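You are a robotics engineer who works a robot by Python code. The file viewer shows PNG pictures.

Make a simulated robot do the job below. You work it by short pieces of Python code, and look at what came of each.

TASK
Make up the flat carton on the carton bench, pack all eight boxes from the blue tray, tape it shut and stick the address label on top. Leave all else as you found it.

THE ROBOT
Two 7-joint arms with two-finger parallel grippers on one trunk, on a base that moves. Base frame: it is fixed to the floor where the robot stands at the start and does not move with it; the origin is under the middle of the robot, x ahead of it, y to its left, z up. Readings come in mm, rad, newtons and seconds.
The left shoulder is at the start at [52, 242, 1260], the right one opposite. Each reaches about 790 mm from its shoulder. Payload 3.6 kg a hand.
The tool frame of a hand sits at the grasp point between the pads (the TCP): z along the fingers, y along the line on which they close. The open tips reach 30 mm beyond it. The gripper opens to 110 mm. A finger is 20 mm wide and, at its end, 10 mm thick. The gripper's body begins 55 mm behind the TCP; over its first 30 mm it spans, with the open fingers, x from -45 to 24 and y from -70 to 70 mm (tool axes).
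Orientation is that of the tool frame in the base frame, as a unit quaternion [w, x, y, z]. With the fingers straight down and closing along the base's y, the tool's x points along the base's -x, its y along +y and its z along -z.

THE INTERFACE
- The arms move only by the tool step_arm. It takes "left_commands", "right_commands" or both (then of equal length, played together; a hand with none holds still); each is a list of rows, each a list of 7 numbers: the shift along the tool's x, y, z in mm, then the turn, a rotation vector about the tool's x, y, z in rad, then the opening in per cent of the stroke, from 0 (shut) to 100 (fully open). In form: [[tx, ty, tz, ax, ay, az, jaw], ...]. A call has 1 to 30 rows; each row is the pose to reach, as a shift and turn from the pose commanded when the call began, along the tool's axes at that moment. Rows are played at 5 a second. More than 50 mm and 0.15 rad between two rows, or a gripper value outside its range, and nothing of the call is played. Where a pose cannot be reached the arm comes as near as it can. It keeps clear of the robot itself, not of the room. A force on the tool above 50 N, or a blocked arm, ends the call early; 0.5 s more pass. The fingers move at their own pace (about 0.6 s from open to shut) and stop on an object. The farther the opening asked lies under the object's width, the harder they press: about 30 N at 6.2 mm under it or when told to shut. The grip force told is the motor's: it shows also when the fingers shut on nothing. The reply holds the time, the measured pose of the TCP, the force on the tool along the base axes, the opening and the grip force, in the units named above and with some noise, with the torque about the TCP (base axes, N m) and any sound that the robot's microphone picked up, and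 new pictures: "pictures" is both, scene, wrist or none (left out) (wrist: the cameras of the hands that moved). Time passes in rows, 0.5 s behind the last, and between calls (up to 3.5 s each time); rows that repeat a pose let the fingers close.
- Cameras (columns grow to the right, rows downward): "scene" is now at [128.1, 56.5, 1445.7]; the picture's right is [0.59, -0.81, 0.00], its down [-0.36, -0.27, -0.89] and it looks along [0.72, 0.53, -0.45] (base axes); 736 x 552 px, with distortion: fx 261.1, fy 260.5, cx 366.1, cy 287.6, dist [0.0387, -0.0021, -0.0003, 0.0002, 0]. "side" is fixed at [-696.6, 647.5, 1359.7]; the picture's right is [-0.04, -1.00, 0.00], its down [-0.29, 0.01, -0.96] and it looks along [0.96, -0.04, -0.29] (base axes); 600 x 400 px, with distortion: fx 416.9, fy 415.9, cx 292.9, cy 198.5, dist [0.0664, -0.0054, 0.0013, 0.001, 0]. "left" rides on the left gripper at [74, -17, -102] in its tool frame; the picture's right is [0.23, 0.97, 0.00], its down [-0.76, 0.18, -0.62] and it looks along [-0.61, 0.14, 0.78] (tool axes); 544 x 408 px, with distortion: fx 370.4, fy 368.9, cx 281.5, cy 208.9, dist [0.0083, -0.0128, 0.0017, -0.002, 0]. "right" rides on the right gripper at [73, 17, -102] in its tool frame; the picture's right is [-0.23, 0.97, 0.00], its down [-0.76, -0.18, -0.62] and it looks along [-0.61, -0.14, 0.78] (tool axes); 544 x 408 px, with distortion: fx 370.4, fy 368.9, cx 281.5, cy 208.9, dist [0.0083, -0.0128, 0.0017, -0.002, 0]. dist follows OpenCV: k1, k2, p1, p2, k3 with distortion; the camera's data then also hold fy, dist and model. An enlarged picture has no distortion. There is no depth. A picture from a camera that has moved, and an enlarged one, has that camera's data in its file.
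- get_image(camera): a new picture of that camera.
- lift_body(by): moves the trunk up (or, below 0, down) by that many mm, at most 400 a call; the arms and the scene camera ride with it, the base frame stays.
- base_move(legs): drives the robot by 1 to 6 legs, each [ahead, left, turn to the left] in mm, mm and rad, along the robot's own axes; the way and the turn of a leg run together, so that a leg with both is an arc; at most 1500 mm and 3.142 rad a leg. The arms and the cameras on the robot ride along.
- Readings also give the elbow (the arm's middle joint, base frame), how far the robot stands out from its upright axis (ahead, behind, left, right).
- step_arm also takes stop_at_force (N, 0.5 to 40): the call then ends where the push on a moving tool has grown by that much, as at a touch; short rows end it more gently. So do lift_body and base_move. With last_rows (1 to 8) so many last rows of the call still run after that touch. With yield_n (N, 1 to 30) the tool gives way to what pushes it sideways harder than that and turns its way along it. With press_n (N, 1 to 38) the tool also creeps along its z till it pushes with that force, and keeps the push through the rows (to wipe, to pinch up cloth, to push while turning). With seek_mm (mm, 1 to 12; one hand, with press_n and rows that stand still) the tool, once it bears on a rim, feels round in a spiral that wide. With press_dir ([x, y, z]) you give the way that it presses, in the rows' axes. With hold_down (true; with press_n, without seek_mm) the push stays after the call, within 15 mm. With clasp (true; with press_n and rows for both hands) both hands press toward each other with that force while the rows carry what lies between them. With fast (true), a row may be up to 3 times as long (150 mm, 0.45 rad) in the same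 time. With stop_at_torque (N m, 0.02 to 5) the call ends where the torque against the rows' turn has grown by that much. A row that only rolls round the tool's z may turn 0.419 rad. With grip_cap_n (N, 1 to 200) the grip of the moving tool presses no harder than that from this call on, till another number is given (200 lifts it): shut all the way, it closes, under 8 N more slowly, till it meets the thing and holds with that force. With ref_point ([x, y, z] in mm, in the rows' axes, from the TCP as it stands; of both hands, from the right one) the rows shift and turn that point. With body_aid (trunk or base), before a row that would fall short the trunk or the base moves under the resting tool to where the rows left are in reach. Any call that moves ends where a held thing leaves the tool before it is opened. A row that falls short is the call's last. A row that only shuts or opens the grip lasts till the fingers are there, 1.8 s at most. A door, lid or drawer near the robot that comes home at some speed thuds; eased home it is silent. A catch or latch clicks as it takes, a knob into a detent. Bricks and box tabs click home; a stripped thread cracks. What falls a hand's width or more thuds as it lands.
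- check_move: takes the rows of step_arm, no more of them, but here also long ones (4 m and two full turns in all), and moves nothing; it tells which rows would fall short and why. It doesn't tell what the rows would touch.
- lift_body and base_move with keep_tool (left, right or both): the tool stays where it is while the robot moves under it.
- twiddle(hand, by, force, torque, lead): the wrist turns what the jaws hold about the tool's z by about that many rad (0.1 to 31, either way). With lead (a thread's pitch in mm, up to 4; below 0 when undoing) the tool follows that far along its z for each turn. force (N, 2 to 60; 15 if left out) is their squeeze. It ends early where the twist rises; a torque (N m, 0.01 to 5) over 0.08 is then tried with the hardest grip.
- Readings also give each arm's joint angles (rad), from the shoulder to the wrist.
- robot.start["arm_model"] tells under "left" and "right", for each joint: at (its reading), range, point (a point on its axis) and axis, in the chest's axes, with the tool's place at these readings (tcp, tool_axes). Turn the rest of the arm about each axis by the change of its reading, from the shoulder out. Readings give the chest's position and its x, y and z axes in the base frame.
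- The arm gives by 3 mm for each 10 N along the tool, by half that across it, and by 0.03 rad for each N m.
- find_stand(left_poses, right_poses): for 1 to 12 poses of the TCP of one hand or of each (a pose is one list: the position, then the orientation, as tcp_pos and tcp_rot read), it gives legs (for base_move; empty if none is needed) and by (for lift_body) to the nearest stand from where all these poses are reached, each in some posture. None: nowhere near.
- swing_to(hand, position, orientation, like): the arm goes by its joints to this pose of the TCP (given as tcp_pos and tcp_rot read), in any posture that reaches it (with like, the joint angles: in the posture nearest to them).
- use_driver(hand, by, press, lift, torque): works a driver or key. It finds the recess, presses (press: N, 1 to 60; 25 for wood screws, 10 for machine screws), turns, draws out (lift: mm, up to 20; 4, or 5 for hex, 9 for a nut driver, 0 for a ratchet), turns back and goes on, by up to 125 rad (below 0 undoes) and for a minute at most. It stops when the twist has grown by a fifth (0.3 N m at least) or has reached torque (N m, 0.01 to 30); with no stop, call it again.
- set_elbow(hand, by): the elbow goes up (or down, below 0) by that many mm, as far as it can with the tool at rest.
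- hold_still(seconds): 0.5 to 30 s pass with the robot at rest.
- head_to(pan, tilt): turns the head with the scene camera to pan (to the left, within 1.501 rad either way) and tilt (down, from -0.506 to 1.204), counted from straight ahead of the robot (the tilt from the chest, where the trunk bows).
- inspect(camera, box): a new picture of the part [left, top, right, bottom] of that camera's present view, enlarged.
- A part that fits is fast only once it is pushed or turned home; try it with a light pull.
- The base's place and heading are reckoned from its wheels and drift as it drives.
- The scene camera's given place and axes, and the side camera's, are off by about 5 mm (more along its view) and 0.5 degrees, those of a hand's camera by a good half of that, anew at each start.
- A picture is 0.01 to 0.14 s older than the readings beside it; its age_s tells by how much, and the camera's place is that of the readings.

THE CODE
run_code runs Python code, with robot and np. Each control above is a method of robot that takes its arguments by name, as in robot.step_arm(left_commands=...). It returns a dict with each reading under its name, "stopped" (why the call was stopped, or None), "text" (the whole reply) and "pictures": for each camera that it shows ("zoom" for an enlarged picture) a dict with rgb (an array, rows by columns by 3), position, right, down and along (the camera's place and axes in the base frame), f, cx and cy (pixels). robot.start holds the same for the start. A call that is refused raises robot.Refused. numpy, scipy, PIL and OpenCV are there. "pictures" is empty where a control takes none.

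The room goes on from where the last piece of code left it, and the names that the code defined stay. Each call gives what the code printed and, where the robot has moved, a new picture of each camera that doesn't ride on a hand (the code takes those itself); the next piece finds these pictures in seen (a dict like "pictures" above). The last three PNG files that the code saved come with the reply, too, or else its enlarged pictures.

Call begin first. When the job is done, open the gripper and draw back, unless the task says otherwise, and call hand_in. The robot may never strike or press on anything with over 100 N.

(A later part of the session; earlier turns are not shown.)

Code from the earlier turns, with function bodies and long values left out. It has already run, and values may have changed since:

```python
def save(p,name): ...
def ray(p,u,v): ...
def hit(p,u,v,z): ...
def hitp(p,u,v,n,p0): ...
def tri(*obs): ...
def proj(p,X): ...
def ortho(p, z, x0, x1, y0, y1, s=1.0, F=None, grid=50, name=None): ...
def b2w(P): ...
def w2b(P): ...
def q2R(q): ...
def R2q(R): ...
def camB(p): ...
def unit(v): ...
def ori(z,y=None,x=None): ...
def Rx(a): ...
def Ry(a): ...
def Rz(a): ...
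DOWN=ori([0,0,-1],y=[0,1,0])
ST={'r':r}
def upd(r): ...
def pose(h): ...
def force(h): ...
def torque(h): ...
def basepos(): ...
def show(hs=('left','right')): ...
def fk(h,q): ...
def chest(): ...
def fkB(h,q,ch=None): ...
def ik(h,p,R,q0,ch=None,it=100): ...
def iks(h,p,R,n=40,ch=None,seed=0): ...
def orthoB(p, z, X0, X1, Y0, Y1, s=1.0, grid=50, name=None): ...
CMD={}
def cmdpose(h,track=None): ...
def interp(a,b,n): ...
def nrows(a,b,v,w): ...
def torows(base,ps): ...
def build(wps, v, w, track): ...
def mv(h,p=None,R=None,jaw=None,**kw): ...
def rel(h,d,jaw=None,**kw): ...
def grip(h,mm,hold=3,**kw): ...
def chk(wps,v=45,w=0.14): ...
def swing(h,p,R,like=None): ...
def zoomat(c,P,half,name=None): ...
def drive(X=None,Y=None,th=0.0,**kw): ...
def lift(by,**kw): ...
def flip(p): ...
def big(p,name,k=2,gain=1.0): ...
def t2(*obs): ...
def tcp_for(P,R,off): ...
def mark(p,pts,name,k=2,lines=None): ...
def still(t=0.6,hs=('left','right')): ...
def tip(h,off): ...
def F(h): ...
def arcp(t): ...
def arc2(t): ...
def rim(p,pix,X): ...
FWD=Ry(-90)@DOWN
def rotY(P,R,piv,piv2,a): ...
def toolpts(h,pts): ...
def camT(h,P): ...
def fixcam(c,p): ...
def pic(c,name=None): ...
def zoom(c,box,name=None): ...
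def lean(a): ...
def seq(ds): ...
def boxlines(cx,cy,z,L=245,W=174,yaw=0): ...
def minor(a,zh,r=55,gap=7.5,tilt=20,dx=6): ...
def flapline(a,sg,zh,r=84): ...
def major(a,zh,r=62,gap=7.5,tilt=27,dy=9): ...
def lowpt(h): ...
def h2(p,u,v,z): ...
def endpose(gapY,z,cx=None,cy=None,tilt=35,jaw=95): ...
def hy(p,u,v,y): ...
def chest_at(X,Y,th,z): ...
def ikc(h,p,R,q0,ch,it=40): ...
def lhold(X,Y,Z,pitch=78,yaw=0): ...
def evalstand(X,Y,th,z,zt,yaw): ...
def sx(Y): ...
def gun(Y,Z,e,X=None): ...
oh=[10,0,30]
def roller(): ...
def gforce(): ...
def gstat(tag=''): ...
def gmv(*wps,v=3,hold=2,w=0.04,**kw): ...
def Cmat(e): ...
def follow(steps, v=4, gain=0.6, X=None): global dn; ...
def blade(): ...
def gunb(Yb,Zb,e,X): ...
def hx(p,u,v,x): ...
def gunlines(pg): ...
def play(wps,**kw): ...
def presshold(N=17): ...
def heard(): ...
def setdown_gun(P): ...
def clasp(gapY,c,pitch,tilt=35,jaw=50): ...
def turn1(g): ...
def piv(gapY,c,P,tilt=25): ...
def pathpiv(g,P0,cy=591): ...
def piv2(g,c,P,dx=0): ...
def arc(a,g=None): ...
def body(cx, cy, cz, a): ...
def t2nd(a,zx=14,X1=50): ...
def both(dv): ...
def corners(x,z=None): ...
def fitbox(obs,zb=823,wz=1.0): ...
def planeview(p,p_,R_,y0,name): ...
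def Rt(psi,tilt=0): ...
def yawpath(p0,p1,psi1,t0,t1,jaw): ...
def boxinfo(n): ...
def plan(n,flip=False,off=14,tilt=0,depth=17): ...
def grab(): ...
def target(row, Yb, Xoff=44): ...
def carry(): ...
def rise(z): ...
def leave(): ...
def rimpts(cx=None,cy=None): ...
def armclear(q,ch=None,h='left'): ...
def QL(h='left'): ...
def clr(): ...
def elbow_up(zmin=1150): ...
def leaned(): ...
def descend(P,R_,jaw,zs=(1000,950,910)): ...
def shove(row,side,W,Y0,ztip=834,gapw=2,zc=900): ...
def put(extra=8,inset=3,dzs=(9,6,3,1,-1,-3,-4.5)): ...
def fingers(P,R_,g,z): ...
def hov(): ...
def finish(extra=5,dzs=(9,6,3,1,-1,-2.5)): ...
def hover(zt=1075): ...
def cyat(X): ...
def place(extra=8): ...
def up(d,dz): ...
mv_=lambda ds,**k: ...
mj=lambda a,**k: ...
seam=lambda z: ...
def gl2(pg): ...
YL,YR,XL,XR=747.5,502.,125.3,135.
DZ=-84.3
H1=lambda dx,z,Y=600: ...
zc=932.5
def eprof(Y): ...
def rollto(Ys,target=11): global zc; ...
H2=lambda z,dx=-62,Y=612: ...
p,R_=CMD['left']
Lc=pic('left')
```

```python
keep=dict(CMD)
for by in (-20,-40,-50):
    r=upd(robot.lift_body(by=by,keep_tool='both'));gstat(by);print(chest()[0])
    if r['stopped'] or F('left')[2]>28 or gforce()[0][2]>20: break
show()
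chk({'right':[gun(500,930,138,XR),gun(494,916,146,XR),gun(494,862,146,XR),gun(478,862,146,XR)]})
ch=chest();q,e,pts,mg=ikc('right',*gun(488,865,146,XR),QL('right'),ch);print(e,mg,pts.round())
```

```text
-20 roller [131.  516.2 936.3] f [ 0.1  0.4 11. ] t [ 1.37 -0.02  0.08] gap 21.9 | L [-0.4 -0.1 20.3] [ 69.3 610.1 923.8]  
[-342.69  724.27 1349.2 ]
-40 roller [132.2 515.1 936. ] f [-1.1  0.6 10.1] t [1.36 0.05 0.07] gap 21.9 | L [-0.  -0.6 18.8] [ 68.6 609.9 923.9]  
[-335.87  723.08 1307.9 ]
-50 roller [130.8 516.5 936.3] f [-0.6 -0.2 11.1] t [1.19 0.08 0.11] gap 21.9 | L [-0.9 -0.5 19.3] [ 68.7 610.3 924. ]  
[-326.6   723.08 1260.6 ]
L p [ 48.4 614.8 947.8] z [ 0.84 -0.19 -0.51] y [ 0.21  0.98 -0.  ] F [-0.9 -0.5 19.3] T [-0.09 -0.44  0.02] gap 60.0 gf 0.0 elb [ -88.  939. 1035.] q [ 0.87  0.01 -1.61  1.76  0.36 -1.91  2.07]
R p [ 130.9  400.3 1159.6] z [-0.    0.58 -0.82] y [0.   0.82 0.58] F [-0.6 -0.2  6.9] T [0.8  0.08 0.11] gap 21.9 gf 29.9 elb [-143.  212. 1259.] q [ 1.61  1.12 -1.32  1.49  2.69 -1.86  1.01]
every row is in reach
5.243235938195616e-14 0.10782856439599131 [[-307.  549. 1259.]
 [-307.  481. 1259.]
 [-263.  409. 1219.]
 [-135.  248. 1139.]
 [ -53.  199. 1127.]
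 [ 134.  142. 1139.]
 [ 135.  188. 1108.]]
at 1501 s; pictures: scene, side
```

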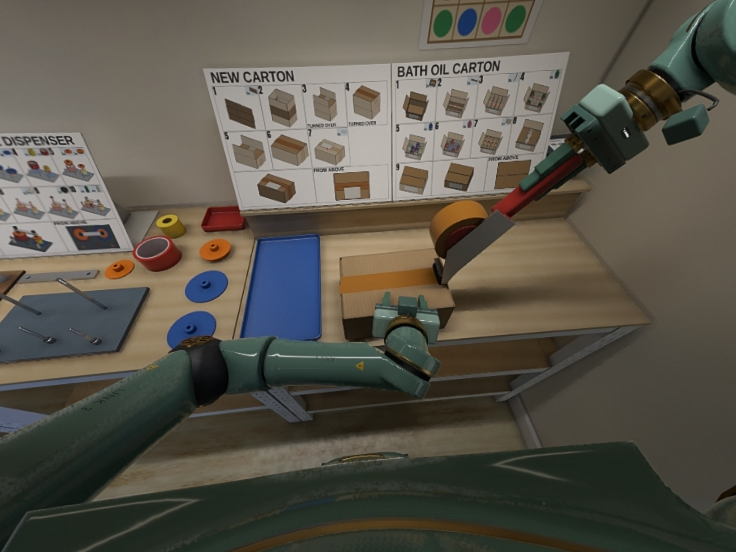

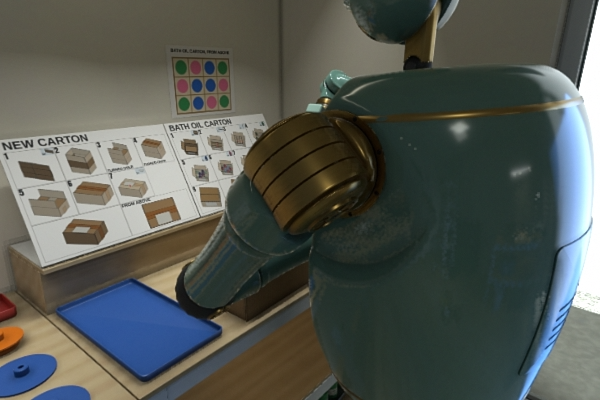

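```python
dn=2.3
follow([(508,936.4,128,90,8.5),(503,935.5,132,100,7.5)],v=3)
dn=min(dn,2)
follow([(500.5+12.5*np.cos(np.radians(ps)),921+12.5*np.sin(np.radians(ps)),e,ps,6) for ps,e in((108,135),(125,138),(143,141),(160,143),(175,145))],v=2.5,gain=0.4)
Z=zoomat('scene',[130,520,915],70,'b.png')
```

```text
(508, 936, 128, 90, 8.5, 2.3) roller [132.1 510.  934.9] f [-0.7  1.  10.8] t [1.61 0.   0.07] gap 21.9 | L [ 0.  -1.5 20.1] [ 68.8 611.3 924.3]  
(503, 936, 132, 100, 7.5, 0.9) roller [133.2 504.  937.2] f [-0.7  0.7  8.9] t [ 1.31 -0.03  0.07] gap 21.9 | L [ 0.6  0.3 20.3] [ 68.8 611.5 924.2]  
(497, 933, 135, 108, 6, 0.2) roller [132.6 501.5 935.8] f [-1.  -0.4  8.7] t [ 1.39 -0.07  0.03] gap 21.9 | L [ 0.7  0.8 20.1] [ 68.9 611.4 924.2]  
(493, 931, 138, 125, 6, -0.7) roller [132.4 489.  925.2] f [-0.7 -2.7  1. ] t [-0.34  0.04 -0.04] gap 21.9 | L [-0.2 -0.8 21. ] [ 69.6 610.7 925.2]  ['heard: rip']
(491, 929, 141, 143, 6, 0.7) roller [131.8 487.6 920.9] f [-0.5 -2.   0.3] t [-0.43  0.05  0.05] gap 21.9 | L [ 0.8 -0.9 20.6] [ 69.6 610.7 925.2]  
(489, 925, 143, 160, 6, 2.4) roller [133.  488.  920.7] f [ 0.  -4.5  0.9] t [-0.74  0.05  0.02] gap 21.9 | L [ 0.5 -0.7 21.3] [ 69.6 610.4 925.2]  
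(488, 922, 145, 175, 6, 3.0) roller [131.6 487.1 919.4] f [-0.7 -5.7  0.3] t [-1.01  0.07  0.08] gap 21.9 | L [-0.6  0.  21.4] [ 69.7 610.4 925.2]
at 1512 s; pictures: scene, side, b.png
```

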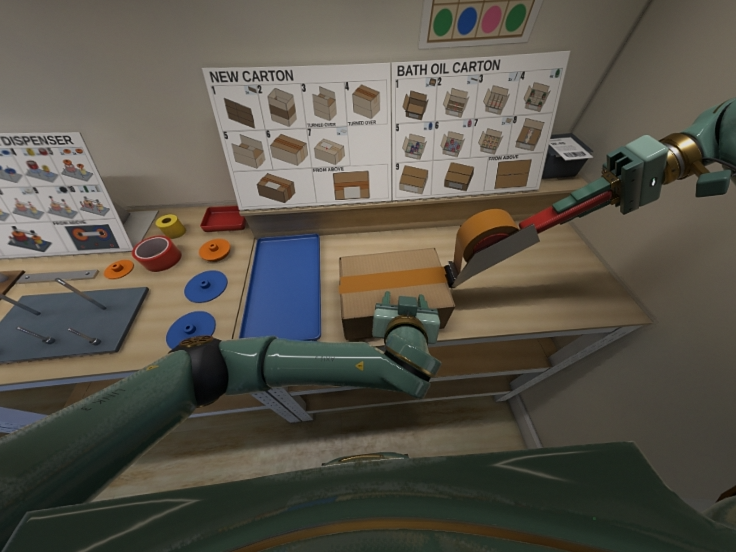

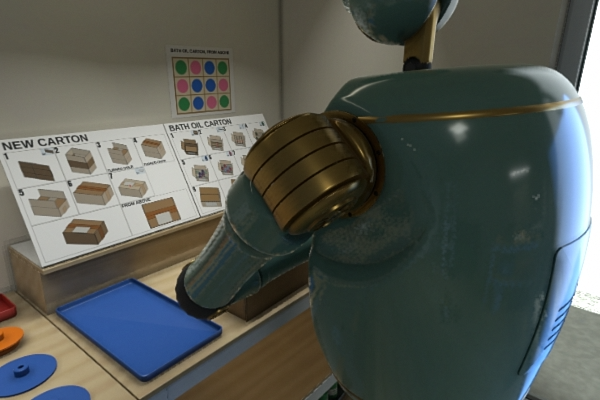

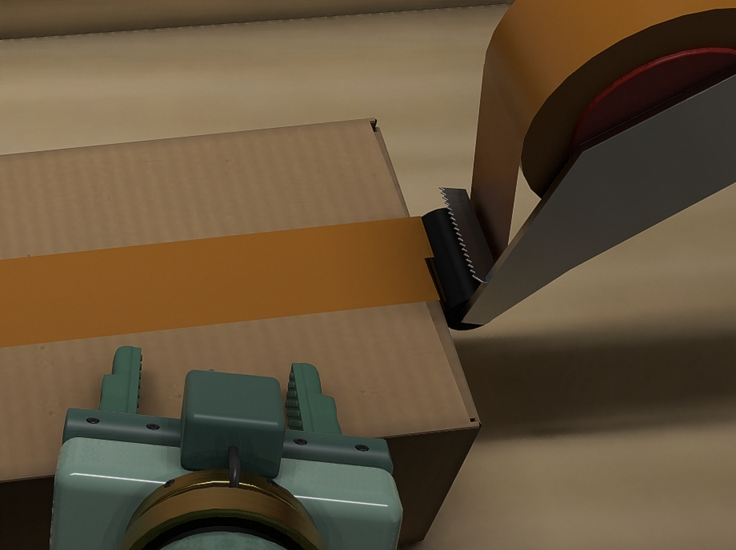

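```python
dn=3.3
follow([(487.5,z,146,180,5.5) for z in(917,912,906,900,894,888,882,876,870,865)],v=3,gain=0.6)
show(('right',));print(blade())
Z=zoomat('scene',[130,510,900],70,'b.png')
```

```text
(488, 917, 146, 180, 5.5, 3.3) roller [132.4 486.5 916.2] f [ 0.5 -6.   1.1] t [-0.87  0.03  0.02] gap 21.9 | L [ 0.5 -0.4 21. ] [ 69.7 610.3 925.2]  
(488, 912, 146, 180, 5.5, 3.0) roller [132.9 488.3 911.2] f [-0.8 -5.5  1. ] t [-0.84 -0.06  0.01] gap 21.9 | L [ 0.5 -0.2 20.6] [ 69.6 610.4 925.2]  
(488, 906, 146, 180, 5.5, 3.0) roller [131.8 488.  906. ] f [-0.7 -6.6  2.1] t [-0.85  0.   -0.06] gap 21.9 | L [ 0.4  0.5 21.8] [ 69.6 610.5 925.2]  ['heard: rip']
(488, 900, 146, 180, 5.5, 2.3) roller [132.3 488.2 899.1] f [-0.1 -4.3  0.3] t [-0.78 -0.06 -0.03] gap 21.9 | L [ 0.5 -0.4 20.1] [ 69.7 610.5 925.2]  
(488, 894, 146, 180, 5.5, 3.0) roller [133.  487.5 892.6] f [-1.2 -6.5 -0.1] t [-0.87 -0.02 -0.02] gap 21.9 | L [ 0.1  0.1 21.2] [ 69.6 610.5 925.2]  
(488, 888, 146, 180, 5.5, 2.4) roller [131.2 489.1 885.1] f [-0.4 -6.4  0.3] t [-0.85 -0.03  0.02] gap 21.9 | L [ 0.2  0.2 21.2] [ 69.6 610.5 925.2]  
(488, 882, 146, 180, 5.5, 1.9) roller [132.9 486.1 879.8] f [ 0.6 -4.9  0.7] t [-0.62 -0.02 -0.02] gap 21.9 | L [-0.1  0.  20.7] [ 69.7 610.5 925.2]  ['heard: rip']
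(488, 876, 146, 180, 5.5, 2.3) roller [131.4 487.5 873.9] f [ 1.  -4.3  0.5] t [-0.66 -0.02 -0.05] gap 21.9 | L [ 0.3 -0.3 21.4] [ 69.7 610.5 925.2]  
(488, 870, 146, 180, 5.5, 3.0) roller [131.5 487.8 867.8] f [ 0.5 -5.4  1.2] t [-0.79  0.01  0.03] gap 21.9 | L [ 0.7 -0.6 21.2] [ 69.6 610.5 925.2]  ['heard: snap, rip']
(488, 865, 146, 180, 5.5, 3.1) roller [132.6 487.  862.7] f [-0.5 -5.6  1.6] t [-0.82  0.01  0.  ] gap 21.9 | L [ 0.6 -0.2 21. ] [ 69.6 610.5 925.2]  
R p [ 131.2  306.7 1038.4] z [ 0.   0.8 -0.6] y [0.  0.6 0.8] F [-0.5 -5.6 -2.6] T [-1.33  0.01  0.  ] gap 21.9 gf 30.0 elb [-146.  238. 1136.] q [ 0.87  0.93 -0.44  1.01  2.72 -2.26  0.79]
right joints allow a turn about the tool's z of: [2.269, -4.189]
[132.68 493.26 890.41]
at 1522 s; pictures: scene, side, b.png
```

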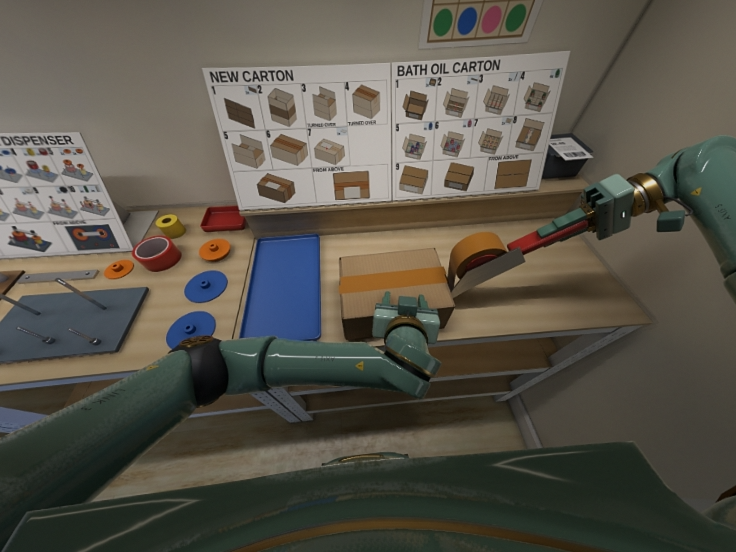

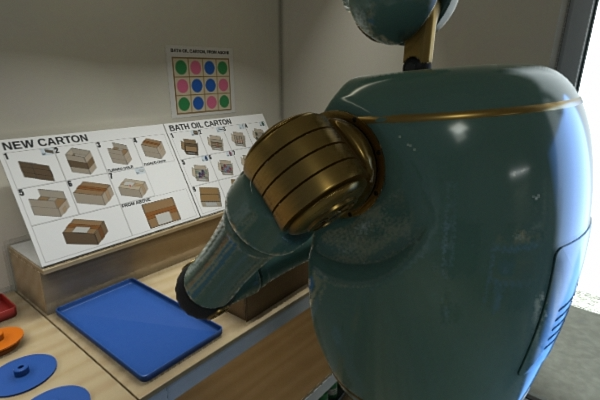

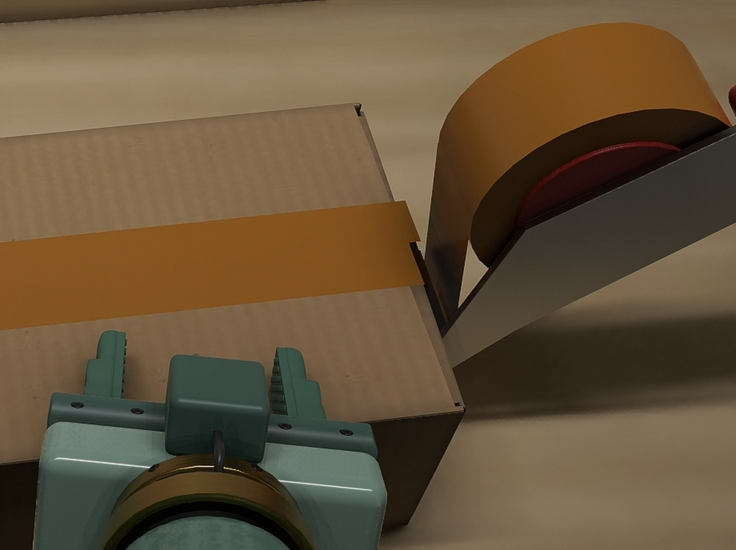

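```python
gmv((487,864,146,133),v=3);gstat('ease')
gmv((478,866,144,133),v=3);gstat('off');
gmv((466,870,140,133),v=3);gstat('off')
Z=zoomat('scene',[130,490,890],50,'b.png')
Hc=pic('right');big(Hc,'a.png',gain=1.4)
```

```text
ease roller [130.1 488.2 860. ] f [ 0.8 -2.  -0.2] t [-0.39  0.05 -0.03] gap 21.9 | L [ 0.5  0.3 20.8] [ 69.7 610.9 925.2]  
off roller [128.1 480.7 865.3] f [-0.4 -0.1  0.8] t [-0.01 -0.02 -0.02] gap 21.9 | L [ 0.6 -0.7 21.1] [ 69.7 610.9 925.2]  
off roller [129.4 468.3 869.5] f [-0.3 -1.1 -0.6] t [ 0.02 -0.01  0.  ] gap 21.9 | L [-0.1  0.4 21. ] [ 69.7 610.9 925.2]
at 1527 s; pictures: scene, side, b.png, a.png
```

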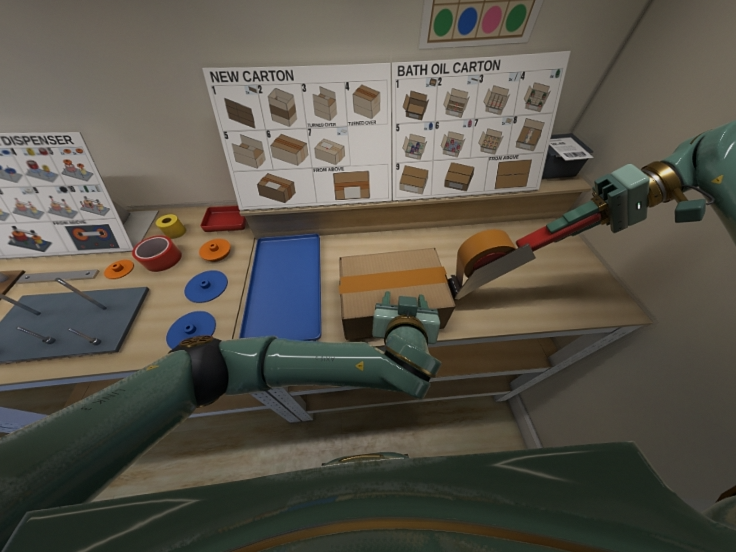

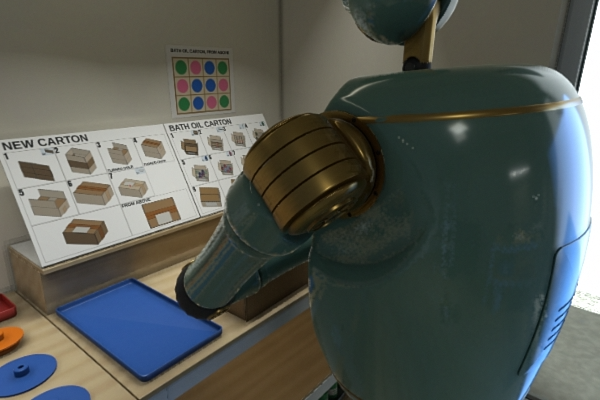

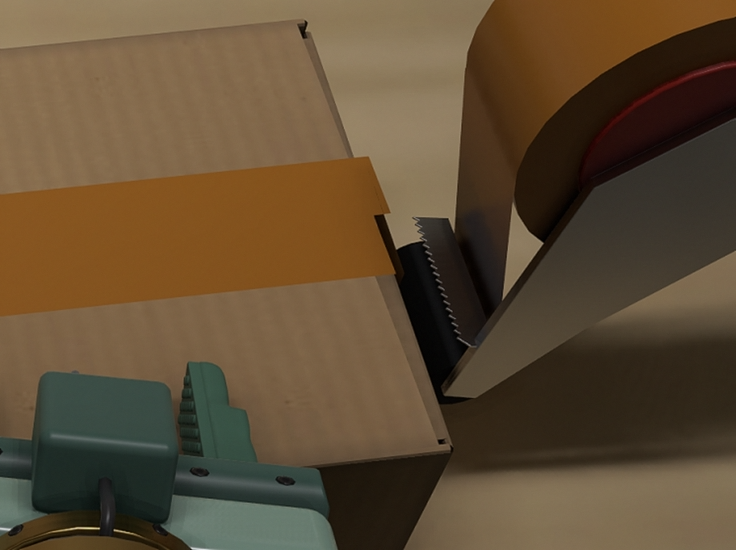

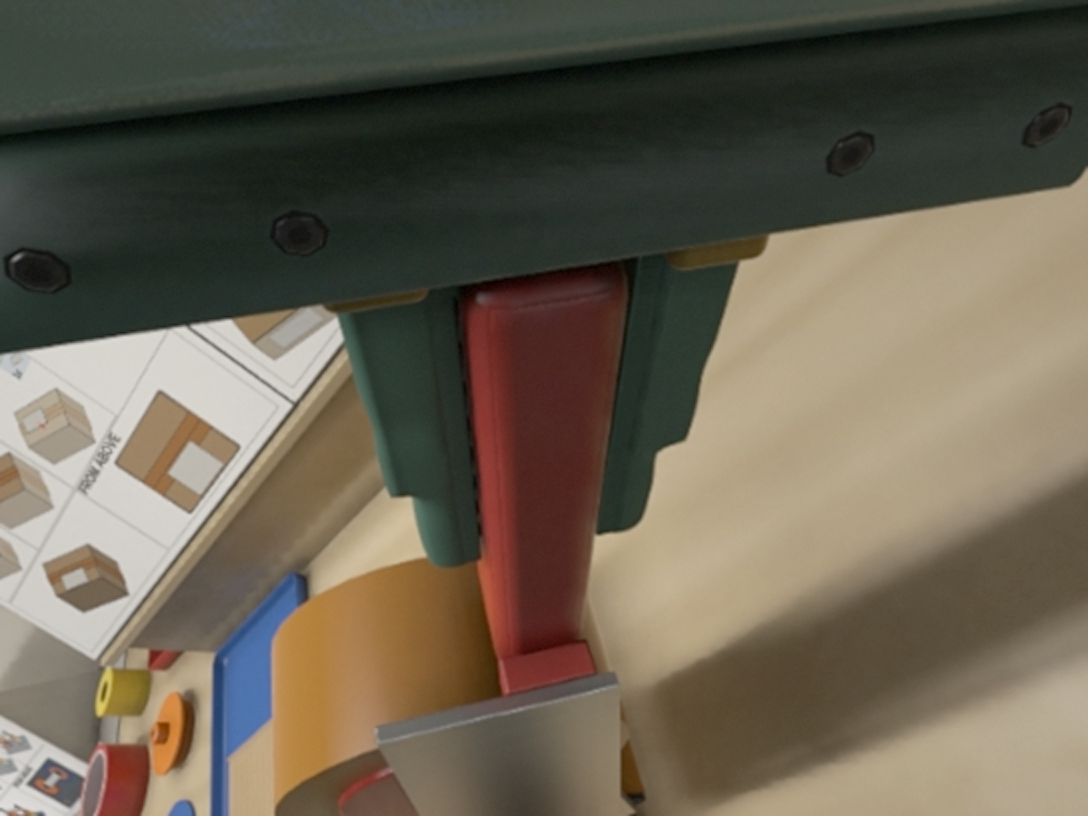

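```python
rel('left',[0,0,11],v=2.5,track=True,hold=1,quiet=True)
rel('left',[-20,0,55],v=12,quiet=True)
r=upd(robot.base_move(legs=[[-70,-95,0]],keep_tool='right'));print(basepos(),r['stopped']);CMD.clear();gstat('moved');show()
W={'left':[([-25,490,995],Rz(0)@Ry(-45)@DOWN,100),([-25,462,935],Rz(3)@Ry(-42)@DOWN,100)]}
chk(W)
```

```text
[-429.1   626.98    0.  ] None
moved roller [129.3 467.7 868.9] f [ 0.2 -0.8 -0.9] t [-0.01 -0.03  0.  ] gap 21.9 | L [ 0.3 -0.7 -0.1] [-20.  515.2 982. ]  
L p [ -39.7  519.5 1006.3] z [ 0.83 -0.18 -0.53] y [0.21 0.98 0.  ] F [ 0.3 -0.7 -0.1] T [ 0.05 -0.04 -0.01] gap 60.0 gf 0.0 elb [-168.  829. 1027.] q [ 0.81 -0.03 -1.46  1.93  0.48 -2.15  2.  ]
R p [ 128.1  297.8 1054.7] z [ 0.    0.77 -0.64] y [0.   0.64 0.77] F [ 0.2 -0.8 -5.1] T [-0.5  -0.03  0.  ] gap 21.9 gf 29.9 elb [-157.  191. 1140.] q [ 1.07  0.72 -0.54  0.96  2.49 -2.15  0.86]
every row is in reach
at 1534 s; pictures: scene, side
```

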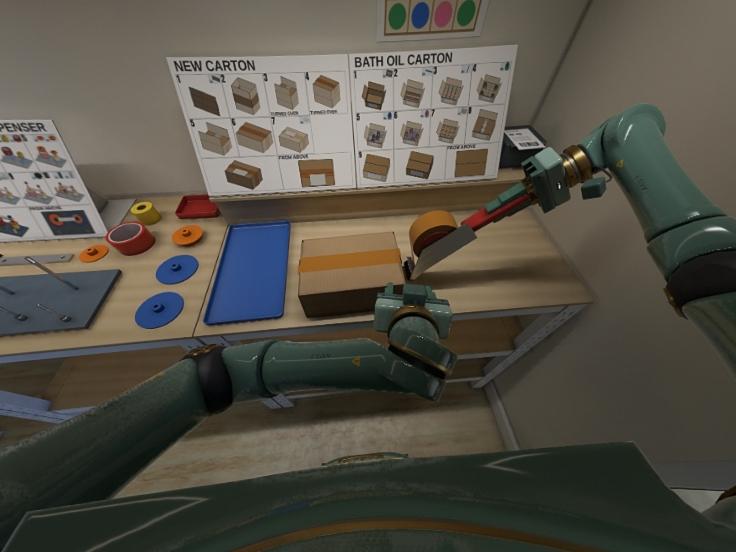

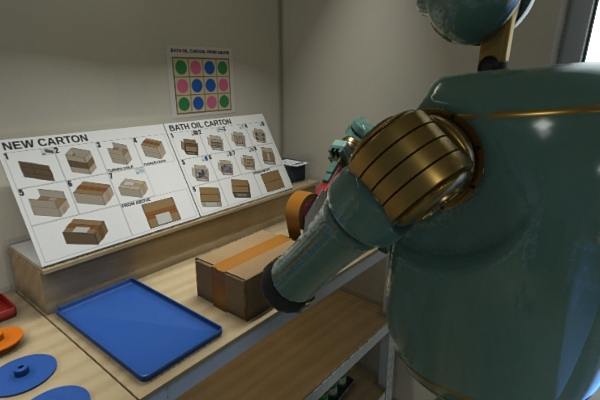

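```python
play(W,v=14,hold=2)
Lc=zoomat('left',[130,490,885],95);big(Lc,'a.png',gain=1.5)
```

```text
L p [-26.2 461.7 934.9] z [ 0.67  0.04 -0.74] y [-0.05  1.    0.  ] F [-0.5 -0.2  0.1] T [ 0.01 -0.04 -0.03] gap 110.0 gf 0.0 elb [-181.  744. 1050.] q [ 0.83 -0.33 -1.43  1.36  0.7  -2.13  2.21]
left joints allow a turn about the tool's z of: [5.585, 0.0]
at 1536 s; pictures: scene, side, a.png
```

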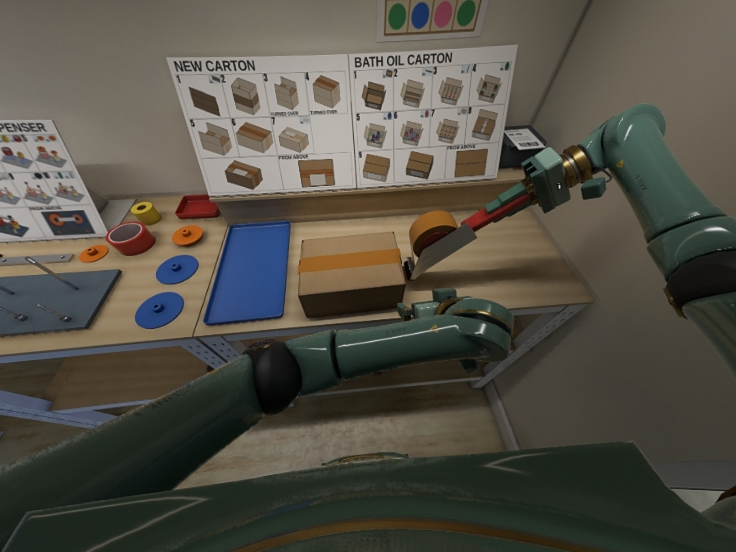

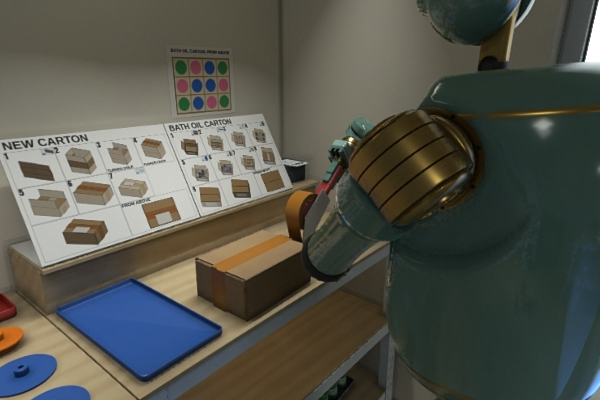

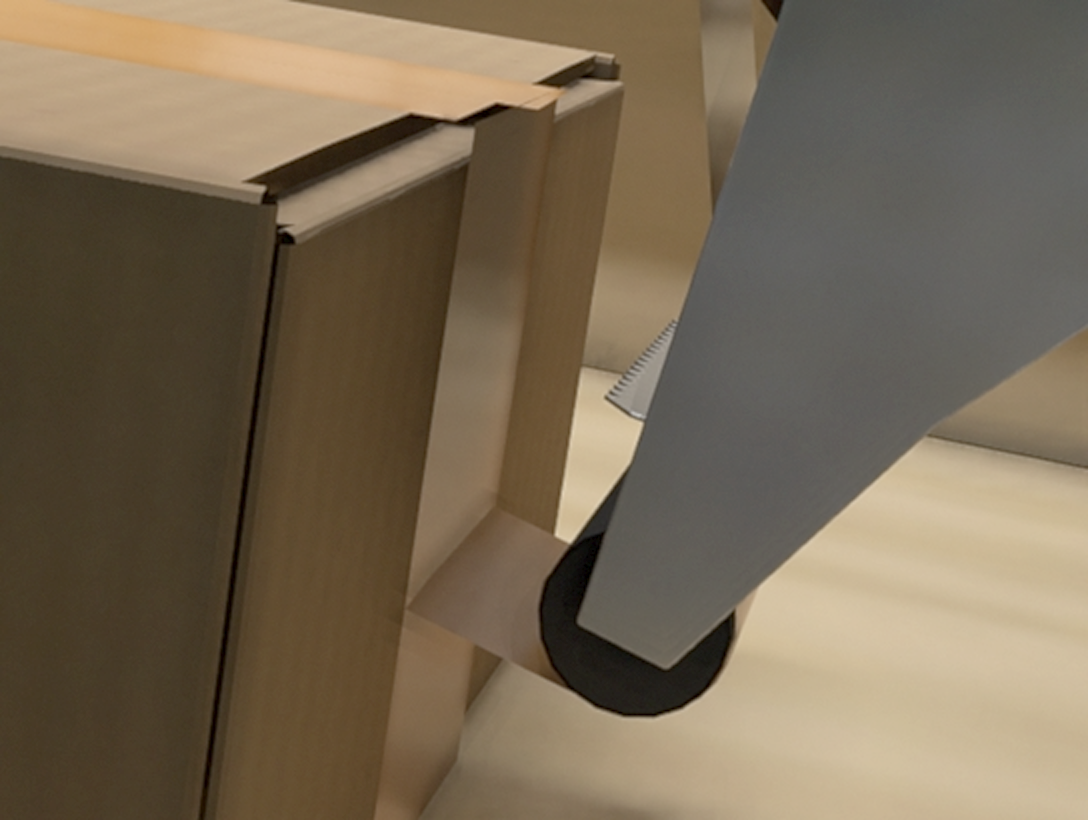

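```python
print('corner',hx(Lc,283,238,48.5),hx(Lc,205,815,48.5),'root',hx(Lc,408,605,110),'roller',hx(Lc,638,610,104.3),roller())
W={'left':[([-25,490,995],Rz(-5)@Ry(-45)@DOWN,55),([0,615,995],Rz(-12)@Ry(-55)@DOWN,55),(*H2(1035),55),(*H2(1012),55)]}
chk(W);play(W,v=14,hold=2,quiet=True)
ok=np.linalg.norm(tip('left',oh)-[sx(612)-62,612,1012+DZ])<5 and presshold();gstat(ok)
if ok:
  CMD['right']=pose('right')
  for e,Yb,Zb in((130,480,901),(126,488,905),(126,492,905),(126,495,905),(126,498,905),(126,501,905),(126,504,905),(126,507,905)):
    play({'right':[gunb(Yb,Zb,e,134)]},v=3,w=0.03,track=True,hold=2,quiet=True);gstat((e,Yb,blade().round(1)))
    if np.linalg.norm(gforce()[0])>5 or 'snap' in ST['r']['text']: break
Z=zoomat('scene',[130,500,915],50,'b.png')
```

```text
corner [ 48.5  502.89 920.08] [ 48.5  503.09 860.27] root [110.   500.44 862.06] roller [104.3  470.43 870.46] [129.15 467.54 868.84]
every row is in reach
True roller [127.7 467.2 869.6] f [-0.  -0.3  0. ] t [ 0.02  0.04 -0.04] gap 21.9 | L [ 0.1 -0.  18. ] [ 70.8 611.3 924.5]  
(130, 480, array([135.4, 480.7, 901.8])) roller [135.4 468.2 876.3] f [-0.2  0.6  0.4] t [ 0.03 -0.01  0.  ] gap 21.9 | L [ 1.2 -0.1 18.1] [ 71.  611.6 924.5]  
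(126, 488, array([134.1, 488.7, 905.2])) roller [134.  474.5 880.6] f [ 0.1 -1.   0.3] t [0.01 0.   0.  ] gap 21.9 | L [ 0.3 -0.7 17.1] [ 70.9 611.7 924.5]  
(126, 492, array([133.5, 491.6, 904.6])) roller [133.4 477.3 880. ] f [ 0.  -0.8  0.8] t [ 0.03 -0.01  0.  ] gap 21.9 | L [ 0.4  0.2 17.2] [ 70.9 611.7 924.5]  
(126, 495, array([133.1, 495. , 903.8])) roller [133.1 480.8 879.2] f [-0.3 -0.3  0. ] t [-0.02 -0.    0.02] gap 21.9 | L [ 0.4  0.1 17.5] [ 70.9 611.7 924.5]  
(126, 498, array([132.6, 499.2, 904.8])) roller [132.5 484.9 880.2] f [-0.5 -0.2 -0.2] t [-0.02 -0.    0.01] gap 21.9 | L [-0.2  0.1 17.5] [ 70.9 611.7 924.5]  
(126, 501, array([133.5, 497.6, 903.6])) roller [133.4 483.2 879.1] f [-0.5 -2.6  0.8] t [-0.3   0.01 -0.04] gap 21.9 | L [ 0.5  0.8 18.3] [ 70.8 611.5 924.5]  ['heard: snap']
at 1555 s; pictures: scene, side, b.png
```

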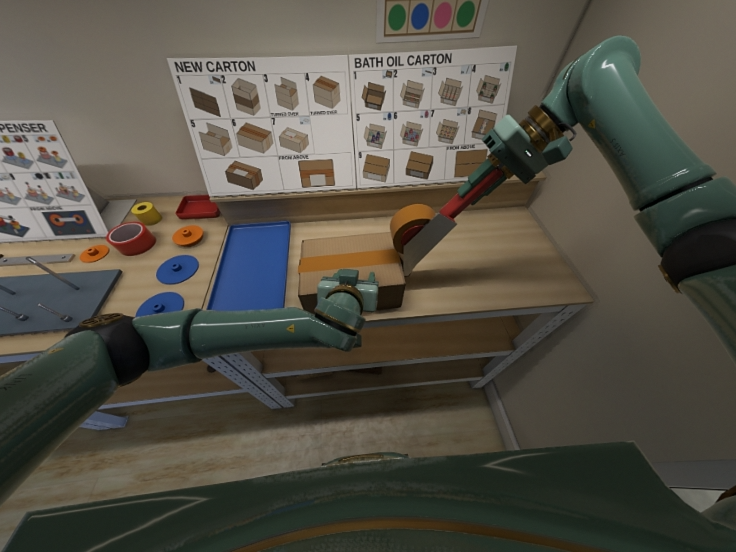

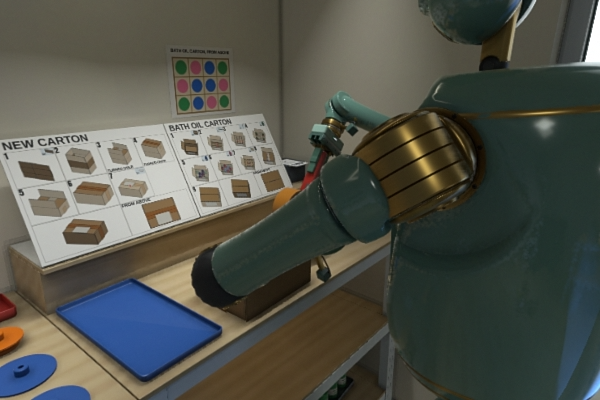

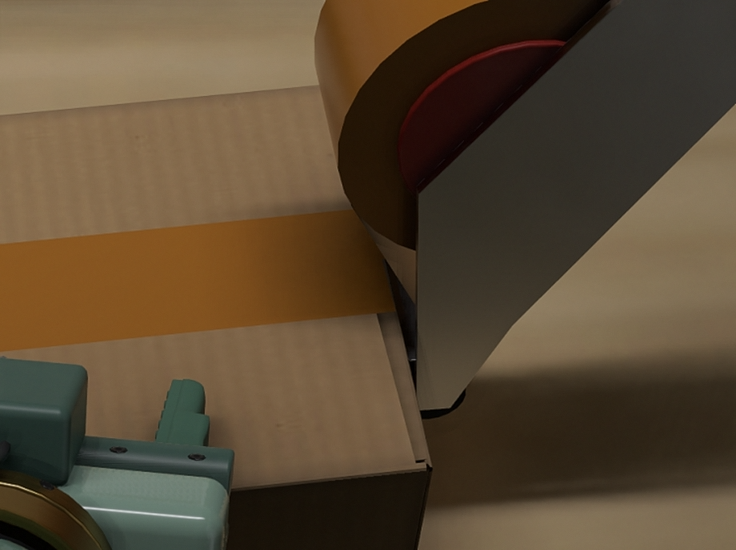

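```python
play({'right':[gunb(494,904,126,134),gunb(480,904,126,134),gunb(445,908,122,134)]},v=5,w=0.03,track=True,hold=2,quiet=True);gstat('back')
rel('left',[0,0,10],v=2,track=True,hold=1,quiet=True)
play({'left':[([0,610,992],Rz(-12)@Ry(-55)@DOWN,80),([-20,490,992],Rz(0)@Ry(-45)@DOWN,100),([-22,455,938],Rz(3)@Ry(-42)@DOWN,100)]},v=15,hold=2,quiet=True)
Lc=zoomat('left',[130,485,880],120);big(Lc,'a.png',gain=1.5)
```

```text
back roller [134.2 430.9 884.6] f [-0.2 -0.1  0.5] t [0.02 0.02 0.01] gap 21.9 | L [ 0.2 -0.1 17. ] [ 71.  611.6 924.5]
at 1563 s; pictures: scene, side, a.png
```

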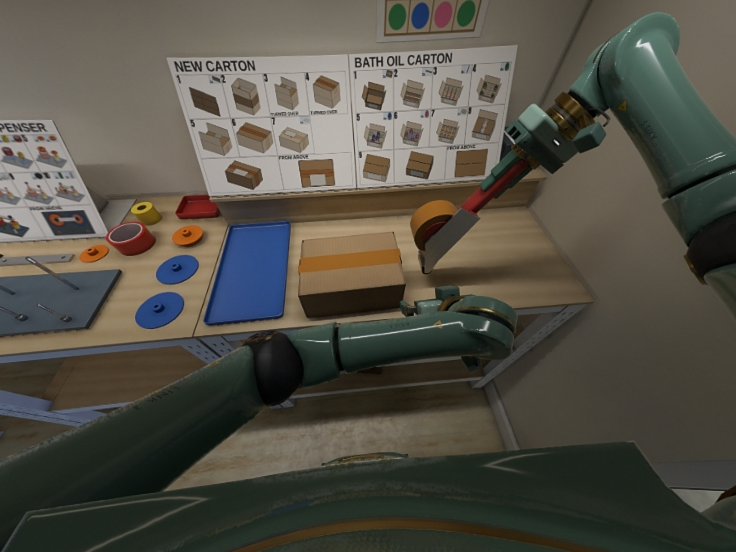

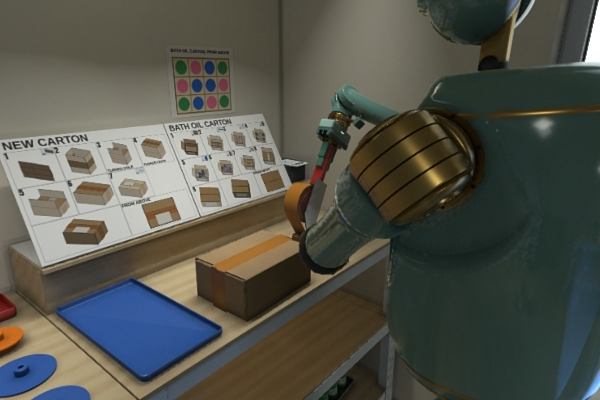

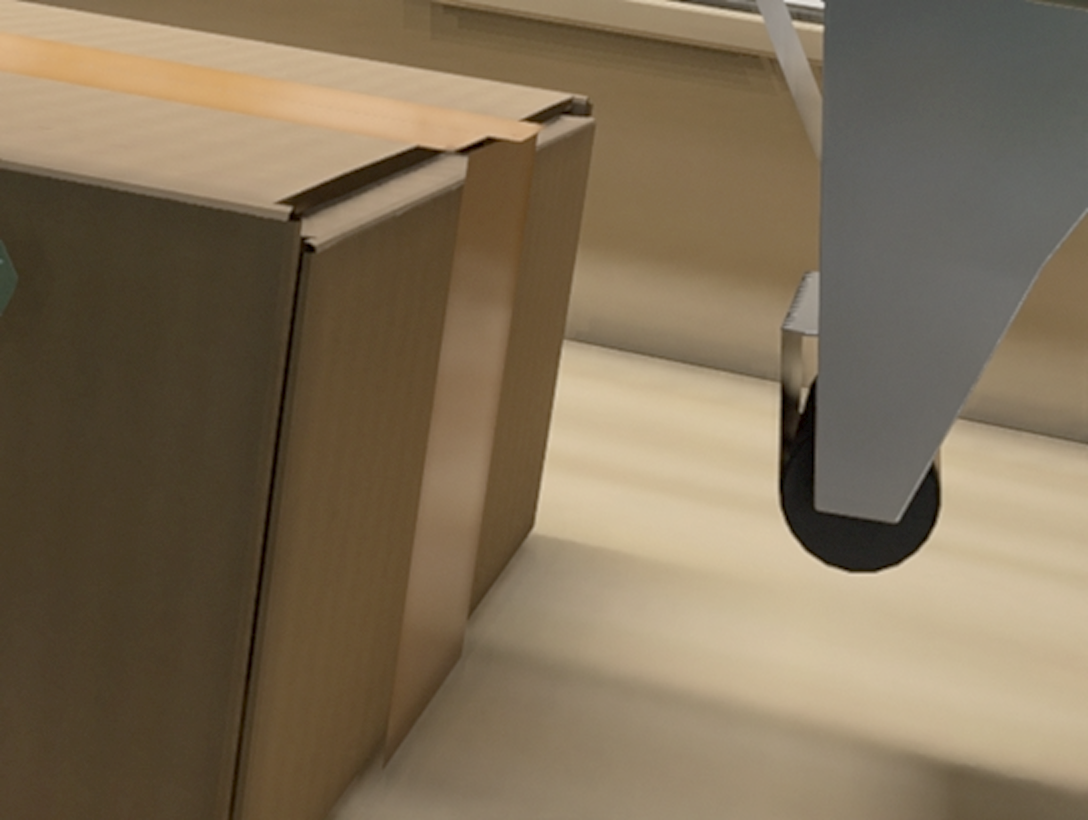

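```python
play({'left':[([-20,520,1010],Rz(-5)@Ry(-35)@DOWN,60),([0,820,1070],DOWN,0)]},v=22,quiet=True)
CMD.clear()
lift(80)
W={'right':[gun(390,990,105,80),([20,340,1230],DOWN)]};chk(W);play(W,v=16,w=0.08,quiet=True)
drive(-500,610,th=None)
W={'right':[([20,330,1200],Ry(-25)@DOWN),([25,310,1110],Ry(-60)@DOWN),([45,290,1000],FWD)]}
chk(W);play(W,v=15,w=0.08,hold=1)
lift(-100);show()
upd(robot.head_to(pan=-0.25,tilt=0.8));
```

```text
chest [-408.97  625.99 1336.5 ] None
every row is in reach
base [-502.03  609.2     0.  ] None
every row is in reach
R p [ 44.3 290.  998.2] z [ 1.   -0.   -0.01] y [0. 1. 0.] F [ 0.1  0.2 -3.7] T [-0.07  0.58 -0.01] gap 21.9 gf 30.1 elb [-371.  156. 1124.] q [ 0.38  0.82 -0.93  1.56 -1.   -0.82  2.36]
right joints allow a turn about the tool's z of: [0.873, -6.109]
chest [-462.08  610.21 1237.1 ] None
L p [ -76.   801.6 1050.5] z [-0. -0. -1.] y [-0.  1. -0.] F [ 0.1  0.9 -0.2] T [ 0.01 -0.02  0.02] gap 0.0 gf 23.7 elb [-209. 1057. 1271.] q [ 1.86  0.81 -1.78  2.02  2.19 -1.74  1.73]
R p [ 44.1 291.  899.2] z [ 1. -0.  0.] y [ 0.  1. -0.] F [ 0.1  0.6 -4.6] T [-0.08  0.54  0.04] gap 21.9 gf 30.3 elb [-419.  222.  959.] q [ 0.08  0.51 -0.3   1.63 -1.39 -0.36  2.07]
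at 1581 s; pictures: scene, side
```

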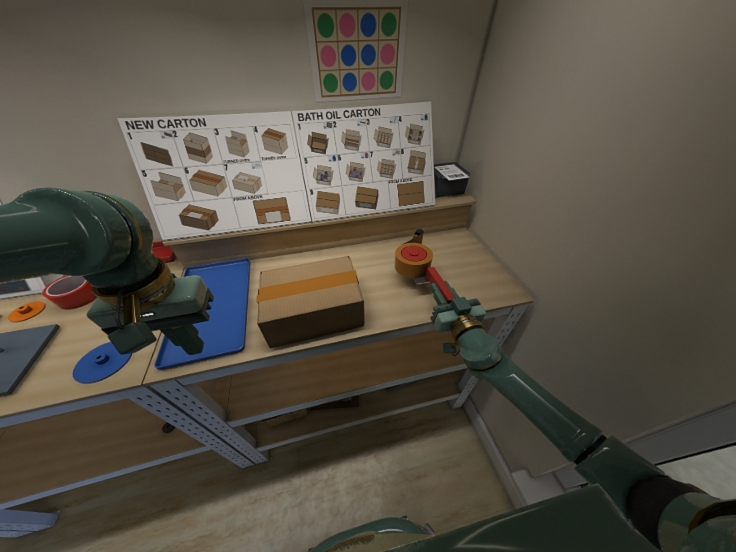

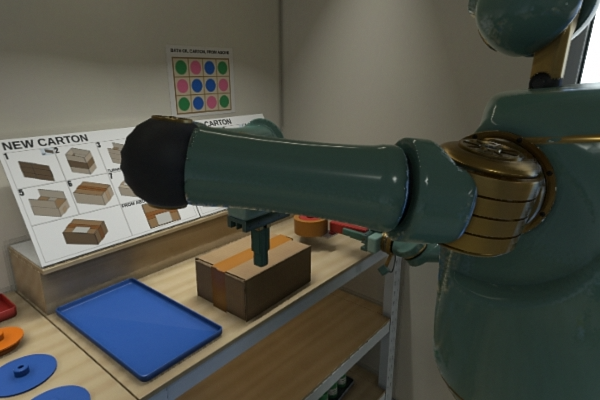

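```python
mv('right',[60,288,860],FWD,v=6,hold=2,quiet=True);print(pose('right')[0].round(1),F('right').round(1),torque('right'))
for i in range(14):
    if F('right')[2]>-0.8: break
    rel('right',[0,0,-1.3],track=True,hold=2,quiet=True);print(pose('right')[0].round(1),F('right').round(1),torque('right'))
grip('right',46,hold=4,quiet=True);print(heard())
rel('right',[-90,0,2],v=10,hold=1)
W={'right':[([-45,293,880],Ry(-70)@DOWN),([-45,300,1000],Ry(-35)@DOWN),([20,330,1060],DOWN,100)]};chk(W)
play(W,v=20,quiet=True)
drive(-355,570,th=None)
upd(robot.head_to(pan=-0.5,tilt=0.7))
mv('right',[70,285,1030],Ry(8)@DOWN,hold=2,quiet=True)
G9=pic('right');orthoB(G9,863,-20,240,220,380,3.5,grid=20,name='b.png')
Zl=zoomat('scene',[450,90,1020],40,'a.png')
```

```text
[ 59.7 288.4 863.4] [-0.4 -0.3 -3.7] [-0.11  0.54  0.05]
[ 59.  289.5 863.9] [ 0.4  0.1 -4.5] [-0.08  0.55 -0.05]
[ 59.6 287.9 860.1] [ 0.2  0.3 -3.6] [-0.1   0.56 -0.03]
[ 58.3 288.1 858.6] [ 0.6 -1.4 -3.7] [-0.11  0.52 -0.01]
[ 57.9 287.7 858.4] [-0.5 -1.  -3.9] [-0.06  0.57  0.  ]
[ 59.  288.1 857.1] [ 0.3  0.8 -3.6] [-0.07  0.43 -0.01]
[ 58.7 287.1 855.8] [ 0.4  1.  -2.4] [-0.13  0.23 -0.03]
[ 58.9 287.1 855.8] [-0.8 -0.5 -2.4] [-0.16 -0.01  0.02]
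[ 58.2 287.5 853.9] [ 0.3 -0.4 -2.2] [-0.19 -0.08  0.02]
[ 56.6 288.6 852.5] [-0.6 -0.2 -0.8] [-0.21 -0.23  0.01]
[ 57.1 289.  853.1] [-0.5  0.5 -0.5] [-0.19 -0.3  -0.04]
[]
R p [-30.6 287.8 852.4] z [1.   0.01 0.  ] y [-0.01  1.    0.  ] F [-0.6 -0.3  0.9] T [ 0.01 -0.01  0.02] gap 46.0 gf 0.0 elb [-472.  204.  971.] q [-0.11  0.58 -0.36  1.66 -1.66 -0.56  2.48]
right joints allow a turn about the tool's z of: [0.524, -6.109]
every row is in reach
base [-349.33  570.68    0.  ] None
at 1604 s; pictures: scene, side, b.png, a.png
```

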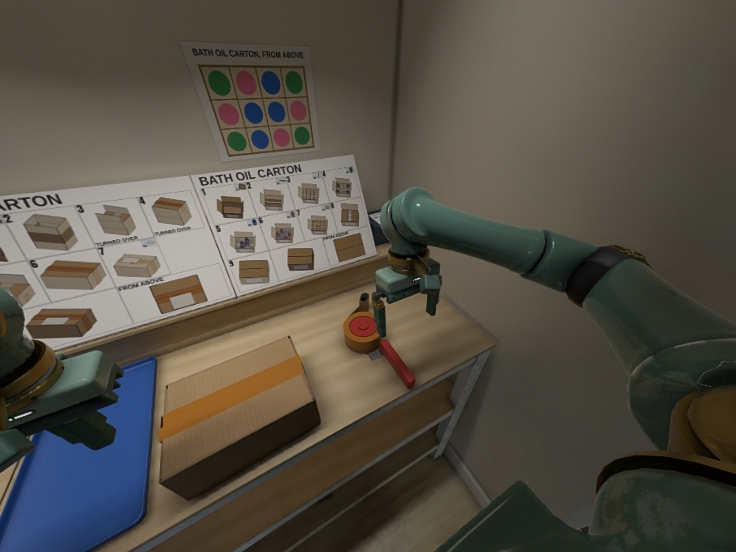

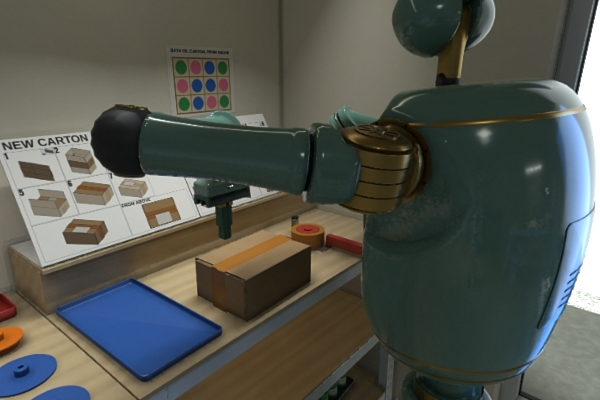

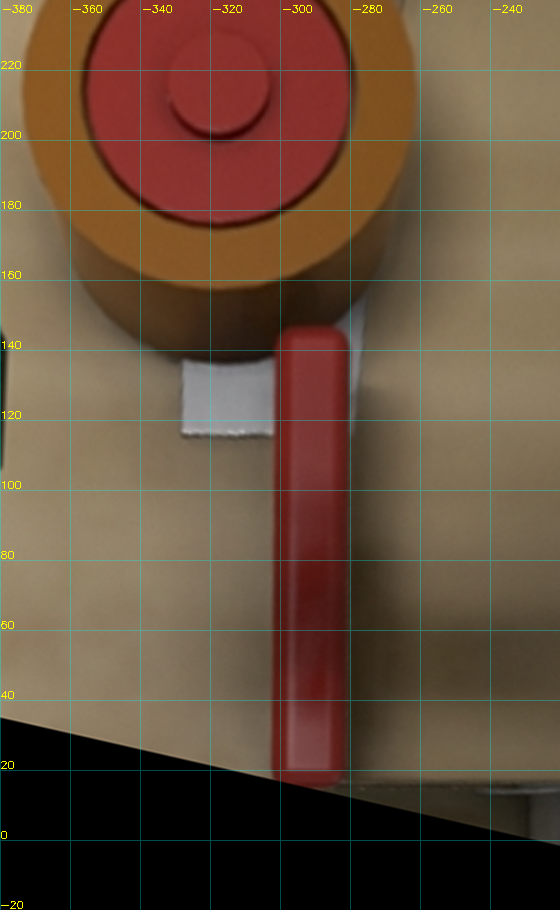

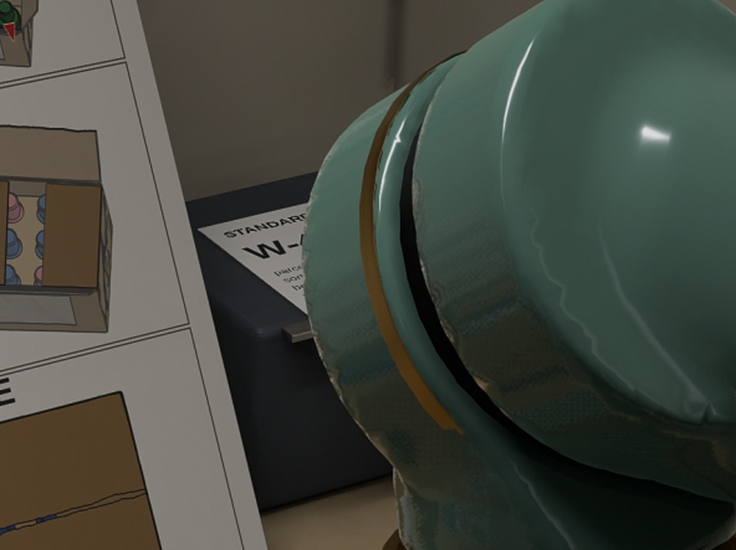

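```python
mv('right',[60,330,980],Ry(-20)@DOWN,60,v=20,hold=2,quiet=True)
Zl=zoomat('scene',[450,90,1010],42,'a.png')
W={'right':[([150,220,1100],Rz(-12)@Ry(-25)@DOWN,100),([270,150,1110],Rz(-12)@Ry(-25)@DOWN,100)]};chk(W)
play(W,v=15,hold=2)
L1=pic('right');big(L1,'b.png',gain=1.3)
```

```text
every row is in reach
R p [ 270.4  149.6 1110.3] z [ 0.41 -0.09 -0.91] y [0.2  0.98 0.  ] F [ 0.1  0.9 -0.3] T [-0.   -0.01  0.  ] gap 110.2 gf 0.1 elb [ -69.  123. 1160.] q [ 1.26  0.77 -0.64  1.31  1.55 -2.04  1.1 ]
right joints allow a turn about the tool's z of: [1.92, -4.014]
at 1611 s; pictures: scene, side, a.png, b.png
```

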